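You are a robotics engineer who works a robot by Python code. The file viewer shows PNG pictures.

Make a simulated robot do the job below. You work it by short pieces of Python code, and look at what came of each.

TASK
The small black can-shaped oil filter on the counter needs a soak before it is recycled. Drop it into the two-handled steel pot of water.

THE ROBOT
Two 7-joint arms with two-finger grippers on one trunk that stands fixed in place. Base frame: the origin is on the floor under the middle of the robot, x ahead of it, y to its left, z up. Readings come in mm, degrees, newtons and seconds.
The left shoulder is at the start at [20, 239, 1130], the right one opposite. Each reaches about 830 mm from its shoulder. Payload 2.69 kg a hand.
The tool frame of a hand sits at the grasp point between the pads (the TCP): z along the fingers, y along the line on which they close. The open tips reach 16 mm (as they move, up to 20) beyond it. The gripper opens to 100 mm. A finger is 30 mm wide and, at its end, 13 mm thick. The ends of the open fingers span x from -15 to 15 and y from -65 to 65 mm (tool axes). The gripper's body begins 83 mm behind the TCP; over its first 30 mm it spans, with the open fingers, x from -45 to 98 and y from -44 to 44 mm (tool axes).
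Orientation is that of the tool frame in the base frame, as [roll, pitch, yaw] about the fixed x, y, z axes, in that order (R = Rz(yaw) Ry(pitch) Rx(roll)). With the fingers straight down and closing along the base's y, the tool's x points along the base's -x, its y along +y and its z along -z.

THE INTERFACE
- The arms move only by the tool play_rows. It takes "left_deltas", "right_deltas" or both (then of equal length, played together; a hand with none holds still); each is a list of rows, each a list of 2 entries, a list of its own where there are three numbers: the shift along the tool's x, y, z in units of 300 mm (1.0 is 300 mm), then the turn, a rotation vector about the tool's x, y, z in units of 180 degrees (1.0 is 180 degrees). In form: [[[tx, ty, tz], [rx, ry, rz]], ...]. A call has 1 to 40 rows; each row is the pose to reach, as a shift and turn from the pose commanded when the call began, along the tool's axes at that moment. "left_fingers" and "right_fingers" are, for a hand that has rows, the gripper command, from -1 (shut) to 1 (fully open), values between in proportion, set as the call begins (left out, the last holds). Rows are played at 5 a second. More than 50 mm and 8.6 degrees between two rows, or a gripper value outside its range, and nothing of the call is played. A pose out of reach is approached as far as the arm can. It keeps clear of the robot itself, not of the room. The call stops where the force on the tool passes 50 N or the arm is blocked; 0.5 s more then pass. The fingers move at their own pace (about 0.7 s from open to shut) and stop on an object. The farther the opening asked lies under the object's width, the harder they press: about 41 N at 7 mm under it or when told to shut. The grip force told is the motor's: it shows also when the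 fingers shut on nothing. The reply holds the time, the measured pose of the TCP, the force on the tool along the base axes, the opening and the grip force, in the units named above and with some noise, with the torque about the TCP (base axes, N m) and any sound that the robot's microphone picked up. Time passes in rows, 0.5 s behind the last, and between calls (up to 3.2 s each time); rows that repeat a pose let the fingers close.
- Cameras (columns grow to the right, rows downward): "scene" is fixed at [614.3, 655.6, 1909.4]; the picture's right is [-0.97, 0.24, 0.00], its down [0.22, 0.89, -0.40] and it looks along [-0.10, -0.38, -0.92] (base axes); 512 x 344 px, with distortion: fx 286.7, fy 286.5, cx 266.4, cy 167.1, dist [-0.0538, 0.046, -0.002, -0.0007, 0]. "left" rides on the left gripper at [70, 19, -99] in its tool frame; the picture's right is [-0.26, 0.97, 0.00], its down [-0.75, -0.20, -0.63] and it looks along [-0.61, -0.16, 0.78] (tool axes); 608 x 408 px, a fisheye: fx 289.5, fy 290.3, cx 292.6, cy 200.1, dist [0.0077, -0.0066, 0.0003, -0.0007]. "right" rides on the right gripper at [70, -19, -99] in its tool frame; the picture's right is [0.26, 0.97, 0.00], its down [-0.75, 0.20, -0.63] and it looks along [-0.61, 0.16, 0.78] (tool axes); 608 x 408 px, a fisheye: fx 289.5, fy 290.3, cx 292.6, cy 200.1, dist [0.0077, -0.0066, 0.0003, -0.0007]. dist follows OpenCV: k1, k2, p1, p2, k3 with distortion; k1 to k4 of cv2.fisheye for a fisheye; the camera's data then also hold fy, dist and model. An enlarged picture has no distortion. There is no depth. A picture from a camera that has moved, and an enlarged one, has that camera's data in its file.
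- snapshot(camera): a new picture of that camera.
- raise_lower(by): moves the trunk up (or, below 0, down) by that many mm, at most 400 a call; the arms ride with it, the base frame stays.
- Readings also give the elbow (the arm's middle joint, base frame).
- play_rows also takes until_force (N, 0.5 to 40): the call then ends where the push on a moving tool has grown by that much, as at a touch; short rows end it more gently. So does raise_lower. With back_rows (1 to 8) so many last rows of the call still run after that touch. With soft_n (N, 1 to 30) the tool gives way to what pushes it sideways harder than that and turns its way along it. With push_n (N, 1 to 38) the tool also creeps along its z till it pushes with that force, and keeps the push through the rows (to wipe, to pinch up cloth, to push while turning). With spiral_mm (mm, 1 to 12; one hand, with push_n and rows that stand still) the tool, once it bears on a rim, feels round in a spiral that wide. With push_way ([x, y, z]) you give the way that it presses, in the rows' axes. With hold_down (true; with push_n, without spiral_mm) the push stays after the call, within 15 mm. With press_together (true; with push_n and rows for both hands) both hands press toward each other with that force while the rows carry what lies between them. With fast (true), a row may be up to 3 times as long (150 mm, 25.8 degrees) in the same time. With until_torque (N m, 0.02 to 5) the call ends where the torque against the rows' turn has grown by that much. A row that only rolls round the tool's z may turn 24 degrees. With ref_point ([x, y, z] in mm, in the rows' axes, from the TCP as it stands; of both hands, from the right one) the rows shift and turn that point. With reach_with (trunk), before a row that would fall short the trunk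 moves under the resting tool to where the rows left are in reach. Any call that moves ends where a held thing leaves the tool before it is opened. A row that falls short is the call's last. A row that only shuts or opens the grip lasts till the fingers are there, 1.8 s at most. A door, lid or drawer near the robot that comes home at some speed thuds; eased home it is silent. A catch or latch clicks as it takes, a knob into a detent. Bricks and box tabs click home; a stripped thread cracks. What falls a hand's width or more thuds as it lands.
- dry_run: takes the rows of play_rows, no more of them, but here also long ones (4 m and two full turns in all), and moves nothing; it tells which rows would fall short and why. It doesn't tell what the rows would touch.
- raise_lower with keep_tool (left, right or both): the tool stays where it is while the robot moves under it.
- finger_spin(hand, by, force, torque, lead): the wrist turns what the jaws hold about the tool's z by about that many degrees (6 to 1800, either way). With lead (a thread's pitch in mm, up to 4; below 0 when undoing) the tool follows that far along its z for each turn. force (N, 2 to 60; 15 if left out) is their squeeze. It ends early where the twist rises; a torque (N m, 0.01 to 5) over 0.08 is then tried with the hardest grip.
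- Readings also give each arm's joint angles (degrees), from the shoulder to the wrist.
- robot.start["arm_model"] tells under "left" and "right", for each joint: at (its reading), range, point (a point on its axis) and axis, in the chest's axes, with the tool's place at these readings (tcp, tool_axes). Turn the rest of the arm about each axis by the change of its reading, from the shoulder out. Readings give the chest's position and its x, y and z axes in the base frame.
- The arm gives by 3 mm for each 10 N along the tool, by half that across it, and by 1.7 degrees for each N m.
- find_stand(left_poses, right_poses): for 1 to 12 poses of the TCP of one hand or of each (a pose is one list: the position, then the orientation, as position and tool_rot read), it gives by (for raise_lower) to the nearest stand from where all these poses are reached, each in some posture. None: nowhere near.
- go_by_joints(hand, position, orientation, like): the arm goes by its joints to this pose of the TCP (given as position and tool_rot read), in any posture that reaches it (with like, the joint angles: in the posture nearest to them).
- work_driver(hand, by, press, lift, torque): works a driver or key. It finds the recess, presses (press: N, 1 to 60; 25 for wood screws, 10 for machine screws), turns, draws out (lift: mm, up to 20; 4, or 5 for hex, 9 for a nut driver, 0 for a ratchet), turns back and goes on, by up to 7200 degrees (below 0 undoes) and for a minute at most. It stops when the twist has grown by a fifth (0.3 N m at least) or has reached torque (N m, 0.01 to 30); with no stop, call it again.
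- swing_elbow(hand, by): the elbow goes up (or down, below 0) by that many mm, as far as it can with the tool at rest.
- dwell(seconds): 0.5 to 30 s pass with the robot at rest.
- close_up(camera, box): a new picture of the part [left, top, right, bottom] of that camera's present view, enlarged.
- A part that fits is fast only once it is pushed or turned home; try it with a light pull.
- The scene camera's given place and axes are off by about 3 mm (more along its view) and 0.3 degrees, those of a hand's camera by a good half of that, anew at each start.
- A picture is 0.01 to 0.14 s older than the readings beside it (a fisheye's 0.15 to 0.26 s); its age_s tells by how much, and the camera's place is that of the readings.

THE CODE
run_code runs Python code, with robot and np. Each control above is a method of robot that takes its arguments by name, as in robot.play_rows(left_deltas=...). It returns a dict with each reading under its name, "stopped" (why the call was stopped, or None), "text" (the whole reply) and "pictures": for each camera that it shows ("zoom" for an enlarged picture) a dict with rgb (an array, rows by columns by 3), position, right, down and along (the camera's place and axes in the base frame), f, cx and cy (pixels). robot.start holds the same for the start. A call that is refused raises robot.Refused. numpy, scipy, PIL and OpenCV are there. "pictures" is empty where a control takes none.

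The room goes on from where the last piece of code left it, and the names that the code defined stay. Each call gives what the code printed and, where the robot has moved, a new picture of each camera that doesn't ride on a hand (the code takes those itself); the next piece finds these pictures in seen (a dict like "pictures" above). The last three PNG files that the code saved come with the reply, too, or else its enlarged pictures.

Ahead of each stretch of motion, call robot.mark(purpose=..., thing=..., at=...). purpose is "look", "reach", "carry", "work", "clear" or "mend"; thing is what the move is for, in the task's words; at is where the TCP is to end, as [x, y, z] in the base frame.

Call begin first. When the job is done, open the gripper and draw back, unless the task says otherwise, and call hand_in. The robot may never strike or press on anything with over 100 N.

Request:
begin()

```text
The code runs in /workdir/runs/start0.
time: 0.0
left_position: [313.7, 347.8, 1260.4]
left_tool_rot: [-179.9, -0.7, -179.9]
left_contact_force: [-0.6, 0.2, 0.0]
left_torque: [0.06, -0.01, 0.01]
left_gripper_width: 99.7
left_finger_force: 0.1
left_joint angles: [171.9, -22.2, -47.9, 98.6, 21.0, -92.4, -47.4]
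left_elbow: [82.6, 136.9, 1432.3]
right_position: [360.6, 54.8, 1319.4]
right_tool_rot: [-179.9, 0.0, 179.9]
right_contact_force: [-0.4, 0.2, 0.7]
right_torque: [-0.02, 0.0, 0.01]
right_gripper_width: 100.2
right_finger_force: 0.0
right_joint angles: [144.6, -6.5, 84.0, 49.4, 140.6, 114.0, -115.7]
right_elbow: [205.5, -173.2, 1386.3]
trunk travel left (down, up): [-357.0, 333.0]
chest position: [19.9, 0.1, 1129.3]
chest axes: [[0.9999, -0.0004, -0.0172], [0.0004, 1.0, 0.0], [0.0172, 0.0, 0.9999]]
at 0 s; pictures: scene
```

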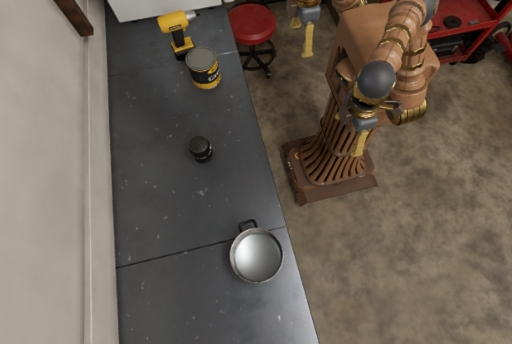

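```python
from PIL import Image
print(robot.start.keys())
print(robot.start['arm_model'])
p=robot.start['pictures']['scene']
print({k:v for k,v in p.items() if k!='rgb'})
z1=robot.close_up(camera='scene',box=[170,120,235,180])['pictures']['zoom']
z2=robot.close_up(camera='scene',box=[210,205,305,300])['pictures']['zoom']
z3=robot.close_up(camera='scene',box=[90,0,350,344])['pictures']['zoom']
for z in (z1,z2,z3): print({k:v for k,v in z.items() if k!='rgb'}, z['rgb'].shape)
```

```text
dict_keys(['stopped', 'text', 'time', 'left_position', 'left_tool_rot', 'left_contact_force', 'left_torque', 'left_gripper_width', 'left_finger_force', 'left_joint angles', 'left_elbow', 'right_position', 'right_tool_rot', 'right_contact_force', 'right_torque', 'right_gripper_width', 'right_finger_force', 'right_joint angles', 'right_elbow', 'trunk travel left (down, up)', 'chest position', 'chest axes', 'pictures', 'arm_model'])
{'left': {'at': [171.92, -22.17, -47.86, 98.65, 21.04, -92.42, -47.42], 'range': [[-66.0, 170.0], [-23.0, 147.0], [-147.0, 147.0], [2.0, 144.0], [-164.0, 164.0], [-115.0, 115.0], [-172.0, 172.0]], 'point': [[0.6, 169.7, 0.4], [0.6, 238.8, 0.4], [11.6, 202.3, 89.3], [58.2, 137.4, 302.5], [128.9, 199.5, 335.4], [265.6, 348.3, 346.4], [266.7, 348.2, 291.4]], 'axis': [[0.0, -1.0, 0.0], [-0.9923, 0.0, 0.1236], [-0.1144, 0.3774, -0.919], [-0.7045, 0.6214, 0.3429], [-0.6753, -0.7356, -0.0544], [0.7359, -0.6768, 0.0166], [-0.0205, 0.0023, 0.9998]], 'slides': [False, False, False, False, False, False, False], 'tcp': [269.8, 347.9, 141.5], 'tool_axes': [[-0.9998, 0.0003, -0.0205], [0.0004, 1.0, -0.0023], [0.0205, -0.0023, -0.9998]]}, 'right': {'at': [144.59, -6.5, 83.99, 49.42, 140.58, 113.96, -115.67], 'range': [[-66.0, 170.0], [-23.0, 147.0], [-147.0, 147.0], [2.0, 144.0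], [-164.0, 164.0], [-115.0, 115.0], [-172.0, 172.0]], 'point': [[0.6, -169.8, 0.4], [0.6, -238.9, 0.4], [54.9, -227.9, 79.7], [182.3, -173.1, 260.2], [230.9, -111.1, 321.3], [308.3, 55.7, 405.8], [310.2, 55.5, 350.8]], 'axis': [[0.0, -1.0, 0.0], [0.8249, 0.0, -0.5653], [0.5617, 0.1132, 0.8196], [-0.8271, 0.104, 0.5524], [0.3826, 0.8241, 0.4177], [-0.9004, 0.4339, -0.0314], [0.0339, -0.0019, -0.9994]], 'slides': [False, False, False, False, False, False, False], 'tcp': [315.3, 55.3, 200.9], 'tool_axes': [[-0.9994, 0.0007, -0.0339], [0.0008, 1.0, -0.0019], [0.0339, -0.0019, -0.9994]]}}
{'position': array([ 614.3,  655.6, 1909.4]), 'right': array([-0.9697,  0.2443,  0.    ]), 'down': array([ 0.2243,  0.8904, -0.3961]), 'along': array([-0.0968, -0.3841, -0.9182]), 'f': 286.7, 'cx': 266.4, 'cy': 167.1, 'fy': 286.5, 'dist': array([-0.0538,  0.046 , -0.002 , -0.0007,  0.    ]), 'model': 'radial', 'age_s': 0.035}
{'position': array([ 614.3,  655.6, 1909.4]), 'right': array([-0.9697,  0.2443,  0.    ]), 'down': array([ 0.2243,  0.8904, -0.3961]), 'along': array([-0.0968, -0.3841, -0.9182]), 'f': 1641.0, 'cx': 623.2, 'cy': 270.8, 'age_s': 0.035} (346, 512, 3)
{'position': array([ 614.3,  655.6, 1909.4]), 'right': array([-0.9697,  0.2443,  0.    ]), 'down': array([ 0.2243,  0.8904, -0.3961]), 'along': array([-0.0968, -0.3841, -0.9182]), 'f': 1023.1, 'cx': 287.9, 'cy': -135.6, 'age_s': 0.035} (346, 512, 3)
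{'position': array([ 614.3,  655.6, 1909.4]), 'right': array([-0.9697,  0.2443,  0.    ]), 'down': array([ 0.2243,  0.8904, -0.3961]), 'along': array([-0.0968, -0.3841, -0.9182]), 'f': 283.3, 'cx': 266.1, 'cy': 167.0, 'age_s': 0.035} (346, 512, 3)
at 0 s; pictures: 002_zoom.png, 003_zoom.png, 004_zoom.png
```

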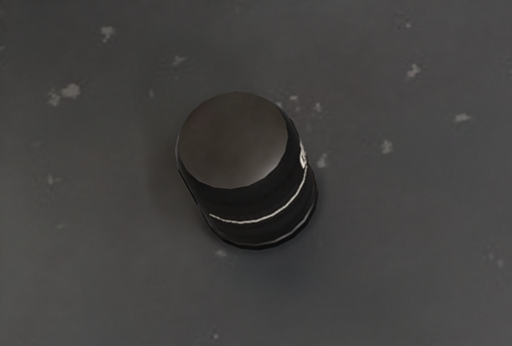

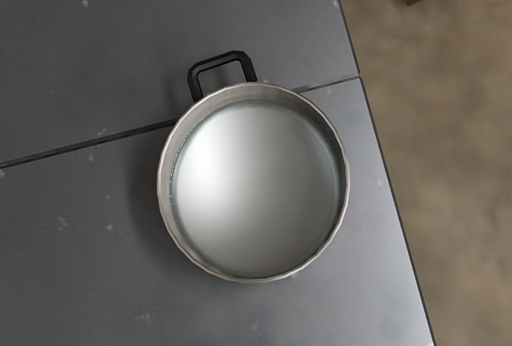

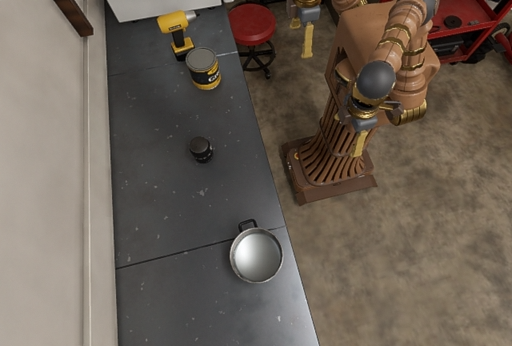

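```python
L0=robot.snapshot(camera='left')['pictures']['left']
R0=robot.snapshot(camera='right')['pictures']['right']
for n,z in (('L0',L0),('R0',R0)):
    print({k:v for k,v in z.items() if k!='rgb'})
    Image.fromarray(z['rgb']).resize((1216,816),Image.LANCZOS).save(n+'.png')
```

```text
{'position': array([ 246.5,  366.8, 1361.2]), 'right': array([ 0.2578,  0.9662, -0.0057]), 'down': array([ 0.759 , -0.1989,  0.6201]), 'along': array([ 0.5979, -0.1642, -0.7845]), 'f': 289.5, 'cx': 292.6, 'cy': 200.1, 'fy': 290.3, 'dist': array([ 0.0077, -0.0066,  0.0003, -0.0007]), 'model': 'fisheye', 'age_s': 0.227}
{'position': array([ 291.2,   36.7, 1418.8]), 'right': array([-0.2568,  0.9665, -0.0025]), 'down': array([0.751 , 0.2011, 0.6288]), 'along': array([ 0.6083,  0.1596, -0.7775]), 'f': 289.5, 'cx': 292.6, 'cy': 200.1, 'fy': 290.3, 'dist': array([ 0.0077, -0.0066,  0.0003, -0.0007]), 'model': 'fisheye', 'age_s': 0.159}
at 0 s; pictures: L0.png, R0.png
```

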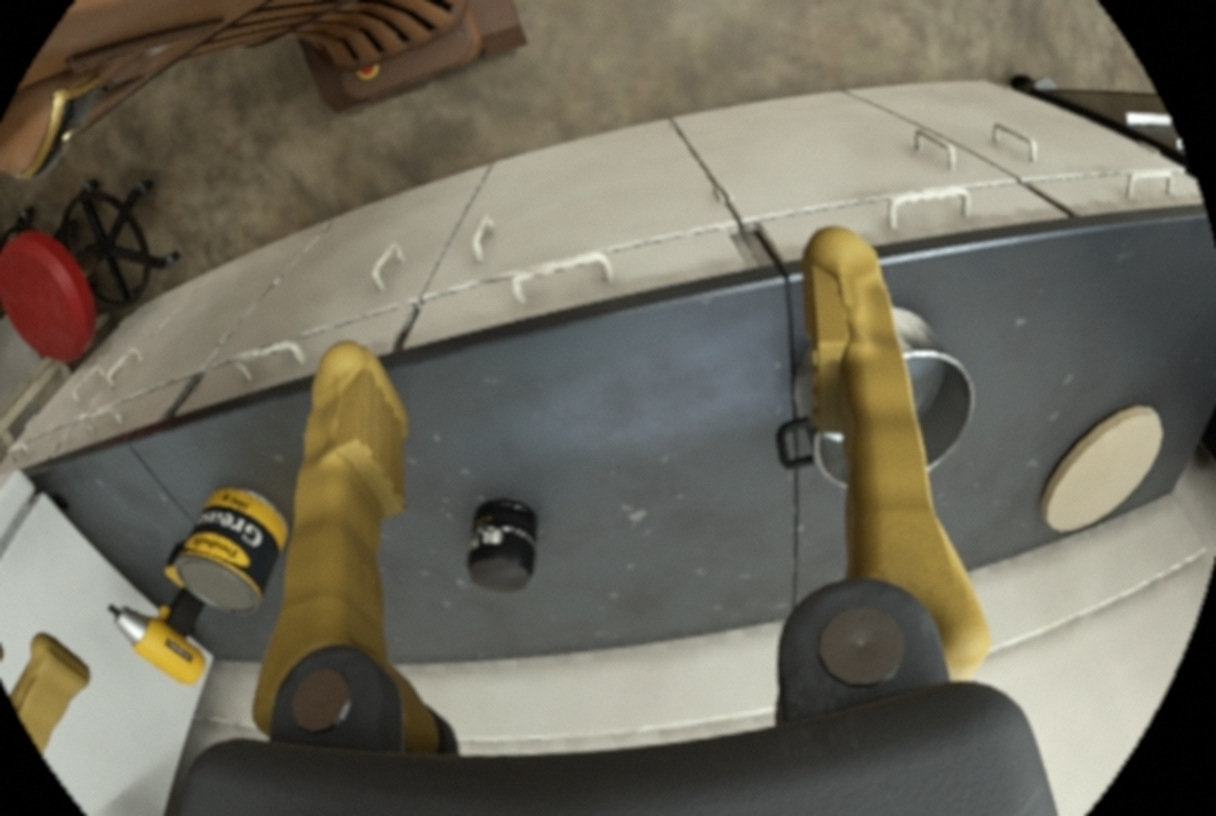

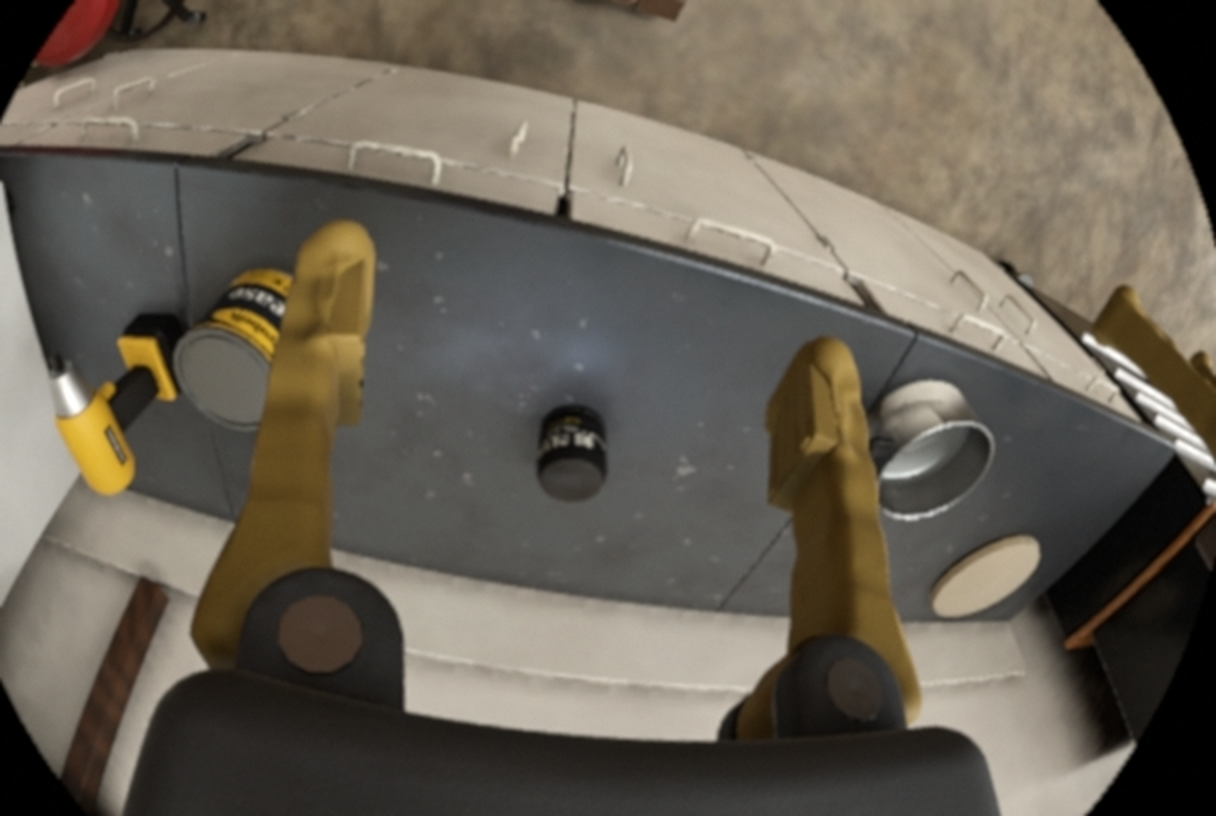

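```python
zLf=robot.close_up(camera='left',box=[215,240,290,305])['pictures']['zoom']
zRf=robot.close_up(camera='right',box=[250,195,325,260])['pictures']['zoom']
zRp=robot.close_up(camera='right',box=[415,175,515,275])['pictures']['zoom']
for z in (zLf,zRf,zRp): print({k:v for k,v in z.items() if k!='rgb'}, z['rgb'].shape)
```

```text
{'position': array([ 246.5,  366.8, 1361.2]), 'right': array([ 0.2578,  0.9662, -0.0057]), 'down': array([ 0.759 , -0.1989,  0.6201]), 'along': array([ 0.5979, -0.1642, -0.7845]), 'f': 2183.7, 'cx': 627.5, 'cy': -270.3, 'age_s': 0.227} (608, 608, 3)
{'position': array([ 291.2,   36.7, 1418.8]), 'right': array([-0.2568,  0.9665, -0.0025]), 'down': array([0.751 , 0.2011, 0.6288]), 'along': array([ 0.6083,  0.1596, -0.7775]), 'f': 2268.1, 'cx': 345.2, 'cy': 84.6, 'age_s': 0.159} (608, 608, 3)
{'position': array([ 291.2,   36.7, 1418.8]), 'right': array([-0.2568,  0.9665, -0.0025]), 'down': array([0.751 , 0.2011, 0.6288]), 'along': array([ 0.6083,  0.1596, -0.7775]), 'f': 1119.9, 'cx': -504.7, 'cy': 177.9, 'age_s': 0.159} (608, 608, 3)
at 0 s; pictures: 007_zoom.png, 008_zoom.png, 009_zoom.png
```

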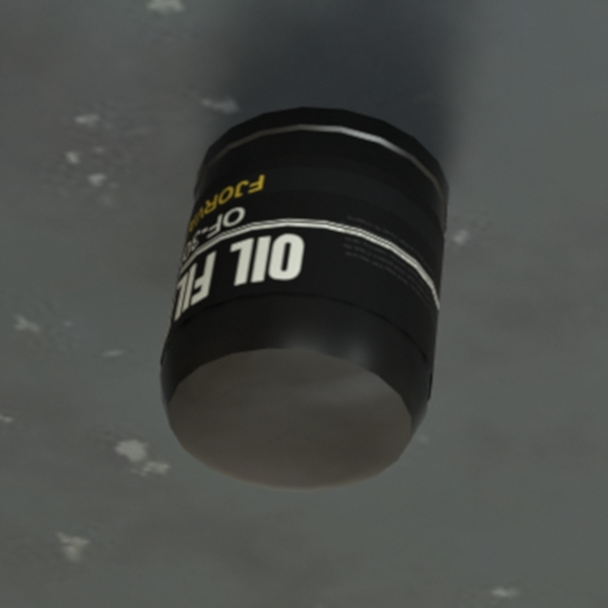

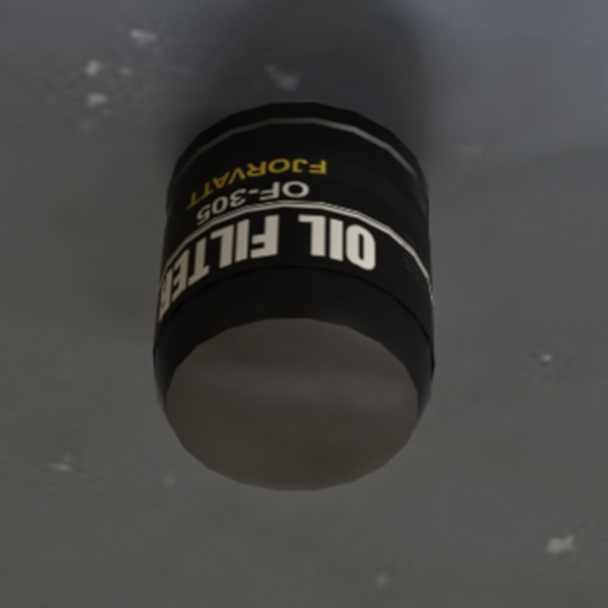

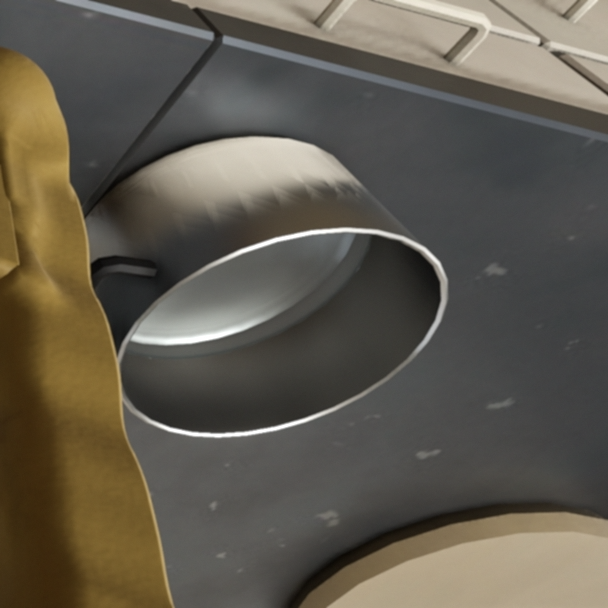

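```python
zLp=robot.close_up(camera='left',box=[375,140,505,260])['pictures']['zoom']
zLe=robot.close_up(camera='left',box=[440,80,606,320])['pictures']['zoom']
zSp=robot.close_up(camera='scene',box=[220,215,295,292])['pictures']['zoom']
for z in (zLp,zLe,zSp): print({k:v for k,v in z.items() if k!='rgb'}, z['rgb'].shape)
```

```text
{'position': array([ 246.5,  366.8, 1361.2]), 'right': array([ 0.2578,  0.9662, -0.0057]), 'down': array([ 0.759 , -0.1989,  0.6201]), 'along': array([ 0.5979, -0.1642, -0.7845]), 'f': 975.1, 'cx': -285.3, 'cy': 304.3, 'age_s': 0.227} (608, 608, 3)
{'position': array([ 246.5,  366.8, 1361.2]), 'right': array([ 0.2578,  0.9662, -0.0057]), 'down': array([ 0.759 , -0.1989,  0.6201]), 'along': array([ 0.5979, -0.1642, -0.7845]), 'f': 141.8, 'cx': 303.8, 'cy': 303.8, 'age_s': 0.227} (608, 608, 3)
{'position': array([ 614.3,  655.6, 1909.4]), 'right': array([-0.9697,  0.2443,  0.    ]), 'down': array([ 0.2243,  0.8904, -0.3961]), 'along': array([-0.0968, -0.3841, -0.9182]), 'f': 1262.5, 'cx': 295.4, 'cy': -211.9, 'age_s': 0.035} (346, 512, 3)
at 0 s; pictures: 010_zoom.png, 011_zoom.png, 012_zoom.png
```

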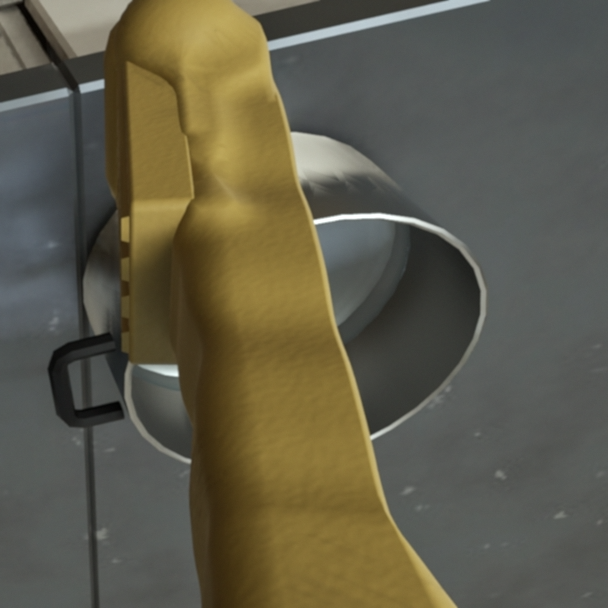

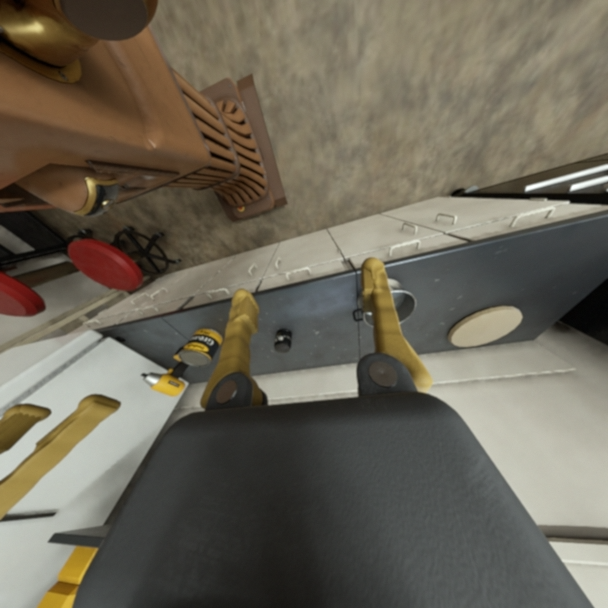

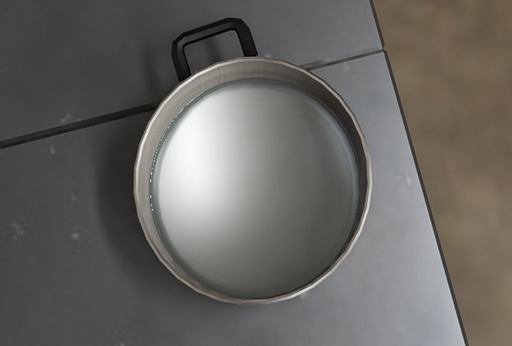

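```python
from scipy.optimize import least_squares
from scipy.spatial.transform import Rotation as Rot
import cv2
def ray(c,u,v):
    d=c['along']+c['right']*(u-c['cx'])/c['f']+c['down']*(v-c['cy'])/c.get('fy',c['f'])
    return np.array(c['position'],float),d/np.linalg.norm(d)
def proj(c,P):
    P=np.atleast_2d(P)-c['position']
    z=P@c['along']
    return np.c_[c['cx']+c['f']*(P@c['right'])/z, c['cy']+c.get('fy',c['f'])*(P@c['down'])/z]
def onz(c,u,v,z):
    o,d=ray(c,u,v); return o+d*(z-o[2])/d[2]
def tri(obs):
    A=np.zeros((3,3));b=np.zeros(3);rs=[ray(*o) for o in obs]
    for o,d in rs:
        M=np.eye(3)-np.outer(d,d);A+=M;b+=M@o
    P=np.linalg.solve(A,b)
    return P,[round(float(np.linalg.norm(np.cross(P-o,d))),1) for o,d in rs]
def fitc(obs,x0):
    def f(x):
        r=[]
        for c,pts in obs:
            for u,v in pts:
                p=onz(c,u,v,x[2]); r.append(np.hypot(p[0]-x[0],p[1]-x[1])-x[3])
        return r
    s=least_squares(f,x0); return s.x, np.round(s.fun,1)
print('filter top',tri([(z1,233,140),(zLf,290,418),(zRf,292,404)]))
print(fitc([(z1,[(179,143),(233,92),(287,135),(230,188)]),(zLf,[(168,410),(280,348),(413,425),(300,488)]),(zRf,[(166,405),(290,318),(418,405),(295,490)])],[700,100,1000,30]))
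print('specks', tri([(zLf,97,180),(zRf,97,100)]), tri([(zLf,87,119),(zRf,143,37)]),tri([(zLf,220,104),(zRf,285,78)]))
print('edge seam', tri([(zSp,384,49),(zLp,77,89),(zRp,220,40)]))
print('pot rim',fitc([(zSp,[(136,180),(252,58),(370,180),(255,302),(170,95),(335,266)]),(zLp,[(360,216),(484,295),(440,388),(128,400),(160,448),(440,231)]),(zRp,[(340,231),(445,290),(220,435),(120,370),(360,396),(200,269)])],[617,550,1000,85]))
```

```text
filter top (array([ 731.02018518,  135.62434987, 1002.83104518]), [4.4, 2.3, 3.8])
(array([ 730.64559528,  135.05234271, 1003.43003851,   33.69012041]), array([ 2.7,  4.2, -2.6, -3.6, -3. , -1.5,  3.5,  0.7, -2.5,  3.2,  2.7,
       -3.9]))
specks (array([706.11773173,  72.79911519, 922.5922664 ]), [2.4, 2.4]) (array([680.46250649,  80.77497573, 922.24196448]), [2.2, 2.2]) (array([683.49515868, 122.17643132, 923.21375004]), [2.0, 2.0])
edge seam (array([495.67215247, 477.4857651 , 923.14224344]), [2.9, 2.5, 2.0])
pot rim (array([ 616.5764275 ,  553.78664315, 1006.60963632,   80.2487606 ]), array([ 2.1,  1.5, -1.9, -0.8,  2.6, -1.9, -1.4,  1.9,  3.2, -2.7, -0.5,
        0.3,  0.9,  1.2, -3.2, -2.8, -0.8,  2. ]))
at 0 s; pictures: none, as the robot has not moved
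```

```python
def fitz(c,pts,z):
    P=np.array([onz(c,u,v,z) for u,v in pts])
    s=least_squares(lambda x:np.hypot(P[:,0]-x[0],P[:,1]-x[1])-x[2],[*P[:,:2].mean(0)+[10,0],30])
    return np.round(s.x,1),np.round(s.fun,1)
print('top')
print(fitz(z1,[(179,143),(233,92),(287,135),(230,188)],1003))
print(fitz(zLf,[(168,410),(280,348),(413,425),(300,488)],1003))
print(fitz(zRf,[(166,405),(290,318),(418,405),(295,490)],1003))
print('bottom')
print(fitz(z1,[(225,242),(260,249),(295,238),(317,205)],922))
print(fitz(zLf,[(207,152),(262,114),(305,106),(385,119),(440,163)],922))
print(fitz(zRf,[(178,162),(232,112),(295,102),(355,111),(415,155)],922))
print('pot rim')
print(fitz(zSp,[(136,180),(252,58),(370,180),(255,302),(170,95),(335,266)],1007))
print(fitz(zLp,[(360,216),(484,295),(440,388),(128,400),(160,448),(440,231)],1007))
print(fitz(zRp,[(340,231),(445,290),(220,435),(120,370),(360,396),(200,269)],1007))
for z in (1007,1015,1020):
    print(z,fitz(zSp,[(136,180),(252,58),(370,180),(255,302),(170,95),(335,266)],z)[0],fitz(zLp,[(360,216),(484,295),(440,388),(128,400),(160,448),(440,231)],z)[0],fitz(zRp,[(340,231),(445,290),(220,435),(120,370),(360,396),(200,269)],z)[0])
print('pot bottom')
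print(fitz(zRp,[(120,183),(190,148),(255,136),(315,146)],922))
print('water')
for z in (930,940,950,960,970,980):
    print(z,fitz(zRp,[(370,240),(345,287),(290,324),(220,350),(150,359)],z)[0],fitz(zSp,[(150,180),(175,115),(250,78),(325,105),(363,175)],z)[0],fitz(zLp,[(410,232),(405,270),(380,311),(347,343)],z)[0])
```

```text
top
(array([732.7, 130.5,  33.7]), array([-0.2,  0.2, -0.2,  0.2]))
(array([733.2, 137.5,  33.6]), array([ 0.4, -0.4,  0.4, -0.4]))
(array([726.9, 136.7,  33.4]), array([ 0.1, -0.2,  0.2, -0.1]))
bottom
(array([732. , 131.4,  38.6]), array([ 0.2, -0.6,  0.6, -0.2]))
(array([732.4, 138.2,  38.5]), array([ 0.1, -0.3, -0. ,  0.3, -0.1]))
(array([726. , 136.8,  38.2]), array([-0.2,  0.6, -0.4, -0. ,  0.1]))
pot rim
(array([618.3, 552.3,  80.5]), array([-0.1,  0.1, -0.1,  0.1,  0. ,  0. ]))
(array([618.2, 556.2,  80.1]), array([ 0. , -0.1, -0. , -0.3,  0.3,  0.2]))
(array([613.6, 553.4,  79.6]), array([-1. , -0.1, -0.1, -0.8,  0.5,  1.5]))
1007 [618.3 552.3  80.5] [618.2 556.2  80.1] [613.6 553.4  79.6]
1015 [618.2 553.2  79.8] [609.8 551.9  78.3] [607.4 543.3  78.1]
1020 [618.2 553.8  79.3] [604.6 549.3  77.2] [603.5 537.1  77.1]
pot bottom
(array([620.7, 560.9,  81.8]), array([ 0. , -0.1,  0.1, -0. ]))
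water
930 [624.9 570.8  84.5] [618.4 551.2  79.7] [638.2 567.2  80.3]
940 [618.1 559.9  82.8] [618.3 552.2  78.9] [629.1 562.5  78.4]
950 [611.2 548.9  81. ] [618.3 553.3  78.1] [620.  557.9  76.5]
960 [604.4 538.   79.3] [618.3 554.4  77.3] [610.9 553.2  74.7]
970 [597.6 527.1  77.6] [618.2 555.4  76.4] [601.8 548.6  72.8]
980 [590.7 516.2  75.8] [618.2 556.5  75.6] [592.8 543.9  71. ]
at 0 s; pictures: none, as the robot has not moved
```

```python
from scipy.spatial.transform import Slerp
Rdown=np.diag([-1.,1,-1])
def Rt(tilt,yaw):
    return Rot.from_euler('z',yaw,degrees=True).as_matrix()@Rot.from_euler('y',-tilt,degrees=True).as_matrix()@Rdown
def rpy(R): return Rot.from_matrix(R).as_euler('xyz',degrees=True)
def Rof(e): return Rot.from_euler('xyz',e,degrees=True).as_matrix()
def rows(cur,poses):
    p0,R0_=cur
    return [[list(map(float,R0_.T@(p-p0)/300)),list(map(float,Rot.from_matrix(R0_.T@R).as_rotvec()/np.pi))] for p,R in poses]
def bez(P,t):
    P=[np.array(p,float) for p in P]
    while len(P)>1: P=[a*(1-t)+b*t for a,b in zip(P[:-1],P[1:])]
    return P[0]
def path(P,Ra,Rb,n,r0=0,r1=1):
    ts=np.linspace(0,1,400);C=np.array([bez(P,t) for t in ts]);s=np.r_[0,np.cumsum(np.linalg.norm(np.diff(C,axis=0),axis=1))];s/=s[-1]
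    sl=Slerp([0,1],Rot.from_matrix([Ra,Rb]));out=[]
    for i in range(1,n+1):
        u=(1-np.cos(np.pi*i/n))/2
        out.append((bez(P,np.interp(u,s,ts)),sl(np.clip((u-r0)/(r1-r0),0,1)).as_matrix()))
    return out
cur=(np.array(robot.start['left_position'],float),Rof(robot.start['left_tool_rot']))
TILT=35
G=np.array([731,135.5,978.]);Rg=Rt(TILT,-8)
print(Rg, rpy(Rg))
pre=G-Rg[:,2]*85
Rp=Rt(TILT,20)
Pp=np.array([617,554,981.])+8*np.array([np.cos(np.radians(20)),np.sin(np.radians(20)),0])
print(robot.find_stand(left_poses=[[*pre,*rpy(Rg)],[*G,*rpy(Rg)],[*(G+[-15,10,130]),*rpy(Rg)],[*(Pp+[0,0,130]),*rpy(Rp)],[*Pp,*rpy(Rp)]]))
A=path([cur[0],cur[0]+[150,-30,-30],pre-Rg[:,2]*90,pre],cur[1],Rg,16)
B=path([pre,G],Rg,Rg,4)
C=path([G,G+[0,0,170],Pp+[0,-200,150],Pp+[0,0,125]],Rg,Rp,14)
D=path([Pp+[0,0,125],Pp],Rp,Rp,4)
print(robot.dry_run(left_deltas=rows(cur,A+B+C+D))['text'])
```

```text
[[-0.81118011  0.1391731   0.56799443]
 [ 0.11400393  0.99026807 -0.07982641]
 [-0.57357644  0.         -0.81915204]] [180.  35. 172.]
{'stopped': None, 'text': 'by: None', 'by': None, 'pictures': {}}
every row is in reach
at 0 s; pictures: scene
```

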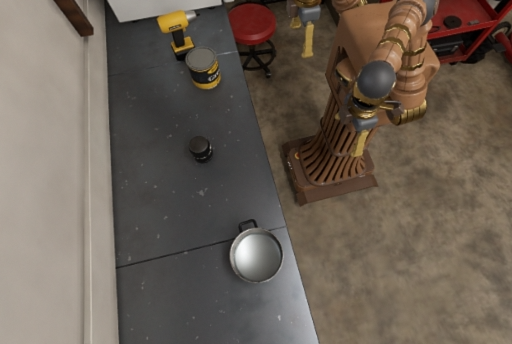

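```python
sh=np.array([20.5,239,1130.])
for tilt in (30,33,35,38,40,45):
    Rg_=Rt(tilt,-8);Rp_=Rt(tilt,24)
    o=[]
    for p,R in ((G-Rg_[:,2]*85,Rg_),(G,Rg_),(G+[0,0,40],Rg_),(G+[-15,10,130],Rg_),(Pp+[0,0,125],Rp_),(Pp,Rp_)):
        o.append((robot.find_stand(left_poses=[[*map(float,p),*map(float,rpy(R))]])['by'],round(float(np.linalg.norm(p-205*R[:,2]-sh)))))
    print(tilt,o)
m=robot.start['arm_model']['left'];P=np.array(m['point'])
print(np.linalg.norm(P[3]-P[1]),np.linalg.norm(P[5]-P[3]),np.linalg.norm(np.array(m['tcp'])-P[5]))
```

```text
30 [(100.0, 582), (None, 616), (None, 619), (None, 619), (100.0, 600), (0.0, 581)]
33 [(100.0, 567), (None, 607), (None, 609), (None, 609), (100.0, 590), (0.0, 572)]
35 [(100.0, 558), (None, 601), (None, 603), (100.0, 602), (100.0, 583), (0.0, 566)]
38 [(0.0, 545), (None, 592), (None, 594), (100.0, 592), (100.0, 573), (0.0, 557)]
40 [(0.0, 536), (0.0, 586), (0.0, 588), (100.0, 586), (100.0, 567), (0.0, 551)]
45 [(0.0, 516), (0.0, 573), (0.0, 574), (100.0, 570), (100.0, 551), (0.0, 538)]
323.8273150924733 299.03307509370933 204.94343121944647
at 0 s; pictures: scene
```

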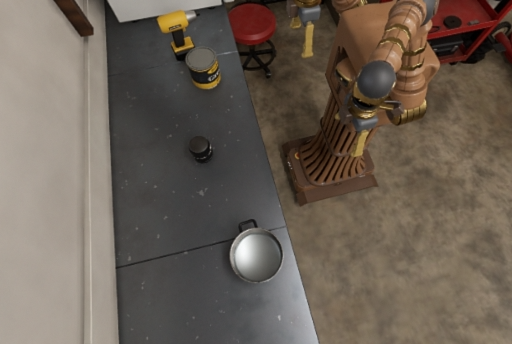

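```python
chest=np.array(robot.start['chest position']);CA=np.array(robot.start['chest axes']).T
def fk(q,hand='left'):
    m=robot.start['arm_model'][hand]
    R=np.eye(3);t=np.zeros(3);pts=[]
    for i in range(7):
        a=np.array(m['axis'][i]);p=np.array(m['point'][i]);pts.append(chest+CA@(R@p+t))
        Ri=Rot.from_rotvec(a/np.linalg.norm(a)*np.radians(q[i]-m['at'][i])).as_matrix()
        t=R@(p-Ri@p)+t;R=R@Ri
    return chest+CA@(R@np.array(m['tcp'])+t),CA@R@np.array(m['tool_axes']).T,pts
q0=np.array(m['at']);print(fk(q0)[:2])
lo,hi=np.array(m['range']).T
for e in (2,10,20,30,40,50):
    q=q0.copy();q[3]=e;pts=fk(q)[2];print(e,np.linalg.norm(pts[5]-pts[1]))
def ik(p,R,q):
    q=np.clip(q,lo+.01,hi-.01)
    def f(x):
        pp,RR,_=fk(x);return np.r_[pp-p,300*Rot.from_matrix(RR@R.T).as_rotvec(),0.02*(x-q)]
    s=least_squares(f,q,bounds=(lo,hi));return s.x,np.linalg.norm(s.fun[:6])
q=q0
for p,R in A+B+C+D:
    q,e=ik(p,R,q);print(np.round(p),np.round(q),round(e,1),np.round(fk(q)[2][3]),np.round(fk(q)[2][5]))
```

```text
(array([ 292.24598,  347.89208, 1266.14529]), array([[-1.00005250e+00,  7.60400000e-04,  3.30047000e-03],
       [ 6.99920000e-04,  9.99999840e-01, -2.30820000e-03],
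       [-3.30139000e-03, -2.30665000e-03, -1.00005262e+00]]))
2 621.0047030687592
10 622.8662192781702
20 620.9327707964364
30 614.281046590283
40 602.9618805310135
50 587.0618469885688
[ 318.  347. 1259.] [168. -21. -47.  95.  23. -92. -46.] 0.0 [ 104.  143. 1427.] [ 319.  347. 1464.]
[ 331.  344. 1257.] [167. -21. -47.  94.  24. -91. -45.] 0.0 [ 110.  144. 1426.] [ 329.  344. 1462.]
[ 352.  337. 1251.] [165. -21. -46.  93.  27. -90. -44.] 0.0 [ 119.  144. 1423.] [ 344.  338. 1456.]
[ 379.  327. 1243.] [163. -21. -44.  91.  30. -87. -42.] 0.0 [ 130.  143. 1419.] [ 363.  329. 1447.]
[ 410.  313. 1232.] [161. -21. -42.  90.  33. -84. -40.] 0.0 [ 143.  141. 1413.] [ 385.  315. 1435.]
[ 445.  294. 1217.] [158. -22. -40.  88.  37. -80. -39.] 0.0 [ 157.  136. 1405.] [ 408.  298. 1419.]
[ 481.  273. 1200.] [155. -23. -38.  86.  41. -75. -37.] 0.0 [ 172.  131. 1395.] [ 433.  278. 1400.]
[ 517.  249. 1181.] [152. -23. -34.  84.  44. -70. -35.] 0.0 [ 186.  128. 1385.] [ 457.  256. 1377.]
[ 551.  225. 1160.] [148. -23. -31.  81.  46. -64. -32.] 0.0 [ 201.  127. 1374.] [ 480.  233. 1352.]
[ 584.  202. 1139.] [145. -23. -28.  78.  47. -58. -30.] 0.0 [ 217.  125. 1361.] [ 501.  212. 1326.]
[ 613.  181. 1117.] [141. -23. -26.  74.  48. -52. -29.] 0.0 [ 233.  125. 1346.] [ 520.  193. 1300.]
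[ 638.  164. 1097.] [136. -23. -24.  71.  48. -47. -28.] 0.0 [ 248.  124. 1330.] [ 537.  178. 1274.]
[ 657.  152. 1078.] [133. -23. -24.  68.  49. -44. -27.] 0.0 [ 261.  124. 1314.] [ 550.  167. 1251.]
[ 672.  145. 1062.] [130. -23. -24.  65.  50. -41. -27.] 0.0 [ 270.  125. 1301.] [ 559.  161. 1233.]
[ 680.  143. 1051.] [128. -23. -23.  64.  50. -39. -27.] 0.0 [ 276.  126. 1293.] [ 565.  159. 1220.]
[ 683.  142. 1048.] [127. -22. -23.  64.  50. -38. -27.] 0.0 [ 278.  127. 1290.] [ 566.  159. 1216.]
[ 690.  141. 1037.] [125. -22. -24.  61.  50. -38. -27.] 0.0 [ 285.  129. 1280.] [ 573.  158. 1205.]
[ 707.  139. 1013.] [119. -21. -26.  55.  49. -38. -24.] 0.0 [ 301.  135. 1253.] [ 590.  155. 1181.]
[724. 136. 988.] [112. -20. -28.  46.  47. -39. -20.] 0.0 [ 316.  143. 1222.] [ 607.  153. 1156.]
[731. 136. 978.] [109. -19. -30.  42.  46. -40. -18.] 0.0 [ 322.  148. 1207.] [ 615.  152. 1146.]
[731. 136. 984.] [110. -19. -30.  42.  46. -40. -18.] 0.0 [ 321.  147. 1209.] [ 614.  151. 1152.]
[ 730.  137. 1003.] [111. -19. -31.  42.  46. -42. -16.] 0.0 [ 318.  146. 1218.] [ 613.  151. 1171.]
[ 727.  145. 1033.] [114. -20. -32.  43.  46. -45. -14.] 0.0 [ 312.  146. 1235.] [ 609.  155. 1201.]
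[ 717.  166. 1066.] [119. -19. -32.  47.  46. -46. -15.] 0.0 [ 303.  147. 1259.] [ 600.  172. 1234.]
[ 702.  203. 1094.] [125. -18. -32.  53.  46. -47. -18.] 0.0 [ 291.  154. 1287.] [ 585.  203. 1262.]
[ 685.  251. 1111.] [129. -16. -32.  60.  47. -46. -21.] 0.0 [ 280.  168. 1310.] [ 567.  245. 1279.]
[ 667.  305. 1119.] [132. -12. -33.  65.  47. -45. -25.] 0.0 [ 273.  188. 1326.] [ 550.  293. 1287.]
[ 652.  360. 1122.] [134.  -8. -35.  67.  46. -44. -28.] 0.0 [ 270.  212. 1335.] [ 536.  341. 1290.]
[ 640.  413. 1120.] [134.  -3. -37.  67.  46. -44. -30.] 0.0 [ 270.  239. 1336.] [ 525.  388. 1288.]
[ 632.  461. 1117.] [133.   2. -39.  65.  45. -44. -31.] 0.0 [ 273.  267. 1331.] [ 518.  431. 1284.]
[ 627.  501. 1113.] [131.   6. -40.  61.  44. -45. -31.] 0.0 [ 276.  291. 1322.] [ 515.  467. 1280.]
[ 625.  531. 1109.] [129.   9. -42.  57.  44. -47. -30.] 0.0 [ 279.  311. 1311.] [ 514.  494. 1277.]
[ 625.  550. 1107.] [127.  12. -42.  53.  43. -48. -29.] 0.0 [ 282.  324. 1301.] [ 514.  511. 1275.]
[ 625.  557. 1106.] [127.  13. -43.  52.  43. -48. -29.] 0.0 [ 282.  329. 1298.] [ 514.  516. 1274.]
[ 625.  557. 1088.] [126.  13. -41.  54.  44. -46. -30.] 0.0 [ 284.  329. 1294.] [ 514.  516. 1256.]
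[ 625.  557. 1044.] [124.  13. -38.  58.  46. -40. -34.] 0.0 [ 290.  331. 1283.] [ 514.  516. 1211.]
[625. 557. 999.] [121.  15. -35.  60.  48. -34. -37.] 0.0 [ 297.  337. 1267.] [ 514.  516. 1167.]
[625. 557. 981.] [120.  15. -34.  60.  48. -32. -39.] 0.0 [ 299.  340. 1260.] [ 514.  516. 1149.]
at 0 s; pictures: none, as the robot has not moved
```

```python
zh=robot.close_up(camera='scene',box=[325,85,415,170])['pictures']['zoom']
def draw(c,pts,name,scale=2):
    im=cv2.resize(np.ascontiguousarray(c['rgb']),None,fx=scale,fy=scale,interpolation=cv2.INTER_CUBIC)
    for P,col in pts:
        P=np.atleast_2d(P)
        if c.get('model')=='fisheye':
            Q=(P-c['position'])@np.array([c['right'],c['down'],c['along']]).T
            r=np.hypot(Q[:,0],Q[:,1]);th=np.arctan2(r,Q[:,2]);k=c['dist']
            td=th*(1+k[0]*th**2+k[1]*th**4+k[2]*th**6+k[3]*th**8)
            uv=np.c_[c['cx']+c['f']*td*Q[:,0]/r,c['cy']+c['fy']*td*Q[:,1]/r]
        else: uv=proj(c,P)
        for u,v in uv: cv2.circle(im,(int(round((u+.5)*scale)),int(round((v+.5)*scale))),2,col,-1)
    Image.fromarray(im).save(name)
tips=np.array([[x,y,z] for x in (-15,15) for y in (-50,50) for z in (-16,0,16)])
pm,Rm,_=fk(q0)
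pts=[(cur[0]+tips@cur[1].T,(0,255,0)),(pm+tips@Rm.T,(255,0,0))]
draw(zh,pts,'a.png');draw(L0,pts,'b.png');draw(R0,pts,'c.png')
```

```text
at 0 s; pictures: a.png, b.png, c.png
```

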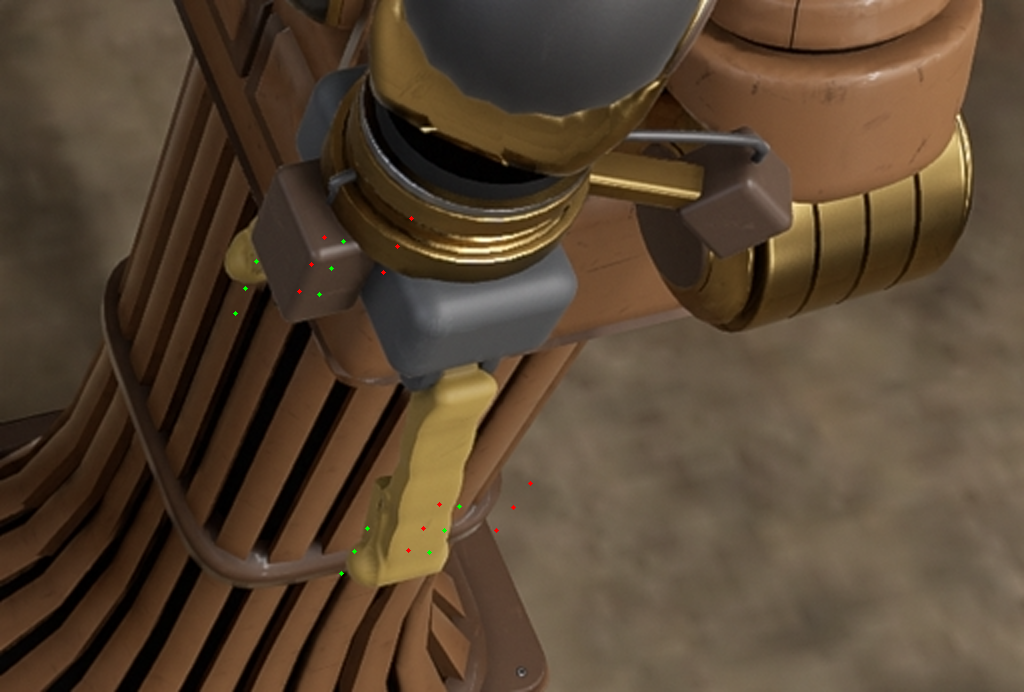

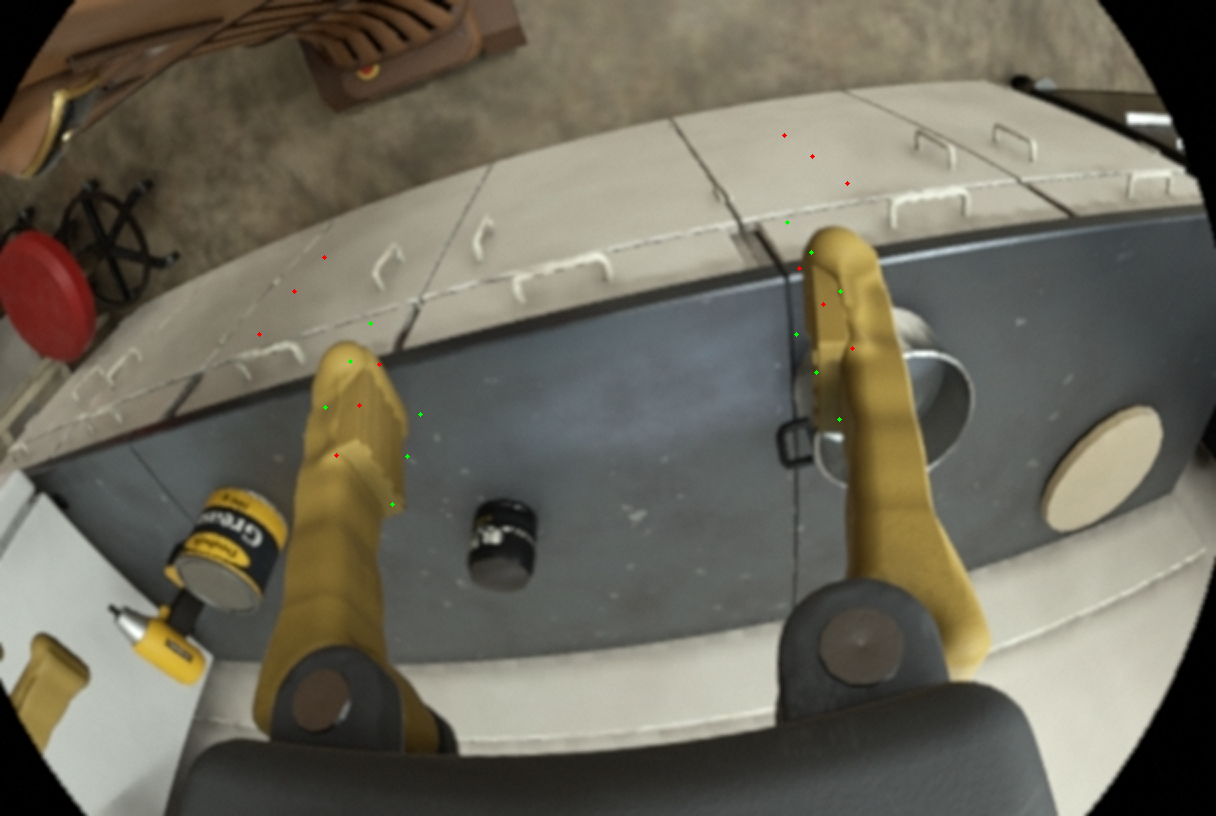

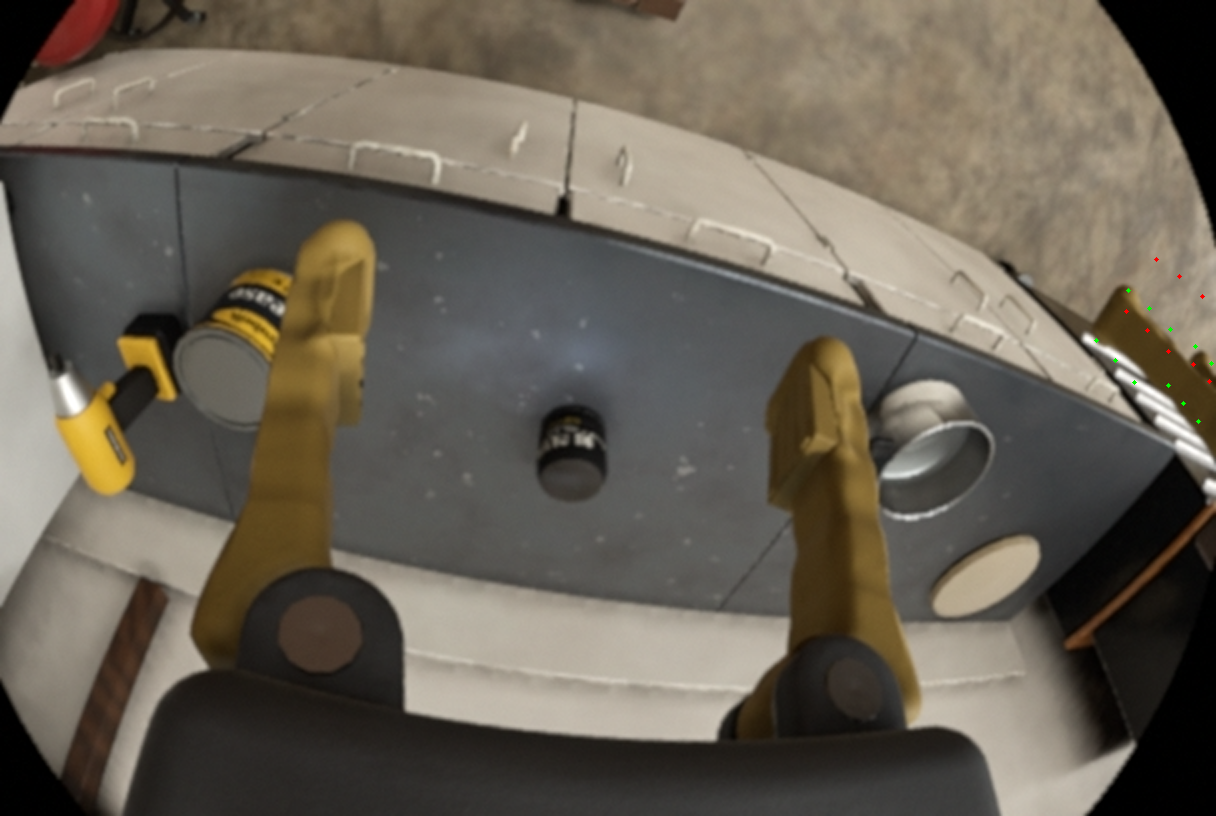

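```python
off=Rm.T@(cur[0]-pm)
rp=np.array(robot.start['right_position']);rR=Rof(robot.start['right_tool_rot'])
RH=rp+np.array([[x,y,z] for x in (-15,15) for y in (-65,65) for z in (16,-20,-50,-80)]+[[x,y,z] for x in (-45,0,45) for y in (-44,44) for z in (-83,-113,-160,-205)]+[[98,0,-83],[70,0,-83]])@rR.T
def segd(a,b,P):
    t=np.clip((P-a)@(b-a)/((b-a)@(b-a)),0,1);return np.linalg.norm(P-a-np.outer(t,b-a),axis=1).min()
def sim(poses,q):
    for p,R in poses:
        q,e=ik(p-R@off,R,q);pt=fk(q)[2]
        print(np.round(p),np.round(q),round(e,1),np.round(pt[3]),round(min(segd(pt[1],pt[3],RH),segd(pt[3],pt[5],RH))))
    return q
pre=G-Rg[:,2]*70
A=path([cur[0],[520,370,1235],[640,260,1120],pre-Rg[:,2]*50,pre],cur[1],Rg,17)
B=path([pre,G],Rg,Rg,4)
C=path([G,G+[0,0,75],G+[-15,140,140],Pp+[20,-150,135],Pp+[0,0,120]],Rg,Rp,15)
sim(A+B+C,q0)
print(max(np.linalg.norm(a[0]-b[0]) for a,b in zip(A[1:],A[:-1])))
print(robot.dry_run(left_deltas=rows(cur,A+B+C+D))['text'])
```

```text
[ 318.  348. 1260.] [170. -23. -49.  98.  22. -93. -48.] 0.0 [  93.  136. 1428.] 181
[ 331.  349. 1258.] [169. -22. -49.  96.  23. -92. -48.] 0.0 [  99.  140. 1428.] 178
[ 352.  350. 1254.] [167. -21. -48.  94.  25. -91. -47.] 0.0 [ 110.  145. 1427.] 174
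[ 380.  350. 1248.] [164. -19. -47.  92.  28. -89. -46.] 0.0 [ 124.  152. 1424.] 167
[ 414.  347. 1239.] [161. -18. -46.  89.  31. -86. -44.] 0.0 [ 141.  158. 1419.] 158
[ 452.  339. 1226.] [158. -17. -44.  86.  34. -82. -43.] 0.0 [ 160.  163. 1412.] 146
[ 491.  327. 1209.] [154. -17. -42.  84.  38. -78. -41.] 0.0 [ 179.  164. 1402.] 130
[ 530.  309. 1189.] [150. -17. -40.  82.  42. -73. -40.] 0.0 [ 197.  161. 1390.] 113
[ 565.  286. 1166.] [146. -18. -37.  80.  45. -67. -38.] 0.0 [ 213.  155. 1376.] 93
[ 596.  259. 1143.] [143. -20. -35.  78.  49. -62. -37.] 0.0 [ 227.  147. 1362.] 75
[ 622.  231. 1121.] [140. -21. -32.  77.  52. -56. -37.] 0.0 [ 238.  137. 1347.] 55
[ 643.  203. 1099.] [137. -23. -31.  75.  55. -51. -36.] 0.0 [ 247.  127. 1332.] 39
[ 659.  179. 1080.] [135. -23. -26.  74.  54. -45. -34.] 0.0 [ 254.  125. 1323.] 27
[ 672.  159. 1063.] [133. -23. -23.  73.  53. -40. -32.] 0.0 [ 260.  123. 1314.] 23
[ 682.  147. 1049.] [131. -23. -21.  71.  52. -36. -31.] 0.0 [ 267.  123. 1305.] 27
[ 689.  142. 1039.] [129. -23. -21.  70.  53. -35. -32.] 0.0 [ 272.  123. 1297.] 32
[ 691.  141. 1035.] [128. -23. -21.  70.  53. -34. -32.] 0.0 [ 274.  123. 1294.] 34
[ 697.  140. 1027.] [126. -23. -21.  68.  53. -34. -31.] 0.0 [ 280.  125. 1286.] 40
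[ 711.  138. 1007.] [122. -22. -23.  63.  52. -34. -29.] 0.0 [ 293.  128. 1265.] 55
[725. 136. 986.] [117. -21. -25.  57.  51. -34. -27.] 0.0 [ 305.  133. 1242.] 73
[731. 136. 978.] [114. -21. -26.  54.  51. -34. -26.] 0.0 [ 310.  135. 1231.] 81
[731. 136. 983.] [115. -21. -26.  54.  50. -35. -25.] 0.0 [ 309.  135. 1233.] 79
[731. 139. 999.] [116. -21. -27.  54.  50. -36. -24.] 0.0 [ 306.  134. 1240.] 73
[ 729.  152. 1020.] [119. -21. -28.  55.  50. -38. -23.] 0.0 [ 302.  136. 1253.] 63
[ 724.  176. 1044.] [122. -20. -29.  57.  50. -40. -23.] 0.0 [ 297.  142. 1269.] 53
[ 716.  210. 1065.] [125. -18. -29.  60.  49. -41. -24.] 0.0 [ 291.  153. 1286.] 51
[ 706.  252. 1082.] [128. -15. -30.  64.  49. -41. -26.] 0.0 [ 285.  167. 1302.] 63
[ 692.  298. 1095.] [130. -12. -31.  67.  49. -41. -28.] 0.0 [ 280.  185. 1316.] 84
[ 678.  346. 1103.] [132.  -9. -33.  69.  49. -41. -31.] 0.0 [ 275.  205. 1327.] 108
[ 663.  394. 1108.] [133.  -5. -35.  70.  48. -41. -32.] 0.0 [ 272.  227. 1333.] 129
[ 650.  438. 1108.] [134.  -1. -37.  70.  48. -41. -34.] 0.0 [ 271.  249. 1335.] 149
[ 640.  478. 1107.] [133.   2. -38.  69.  47. -41. -35.] 0.0 [ 270.  270. 1333.] 168
[ 632.  511. 1105.] [133.   5. -40.  67.  47. -42. -35.] 0.0 [ 271.  288. 1329.] 185
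[ 628.  536. 1103.] [132.   8. -41.  65.  46. -42. -35.] 0.0 [ 272.  303. 1323.] 198
[ 625.  551. 1102.] [131.  10. -42.  63.  46. -43. -35.] 0.0 [ 273.  312. 1319.] 206
[ 625.  557. 1101.] [130.  10. -42.  62.  46. -43. -35.] 0.0 [ 274.  316. 1317.] 209
47.811575471704614
left hand would fall short: row 14 (row 14: the arm would meet the other arm; short by 16.0 mm and 1.0 degrees; another posture of the arm reaches the last pose; with reach_with the robot looks for a place from which the rows are in reach)
at 0 s; pictures: scene
```

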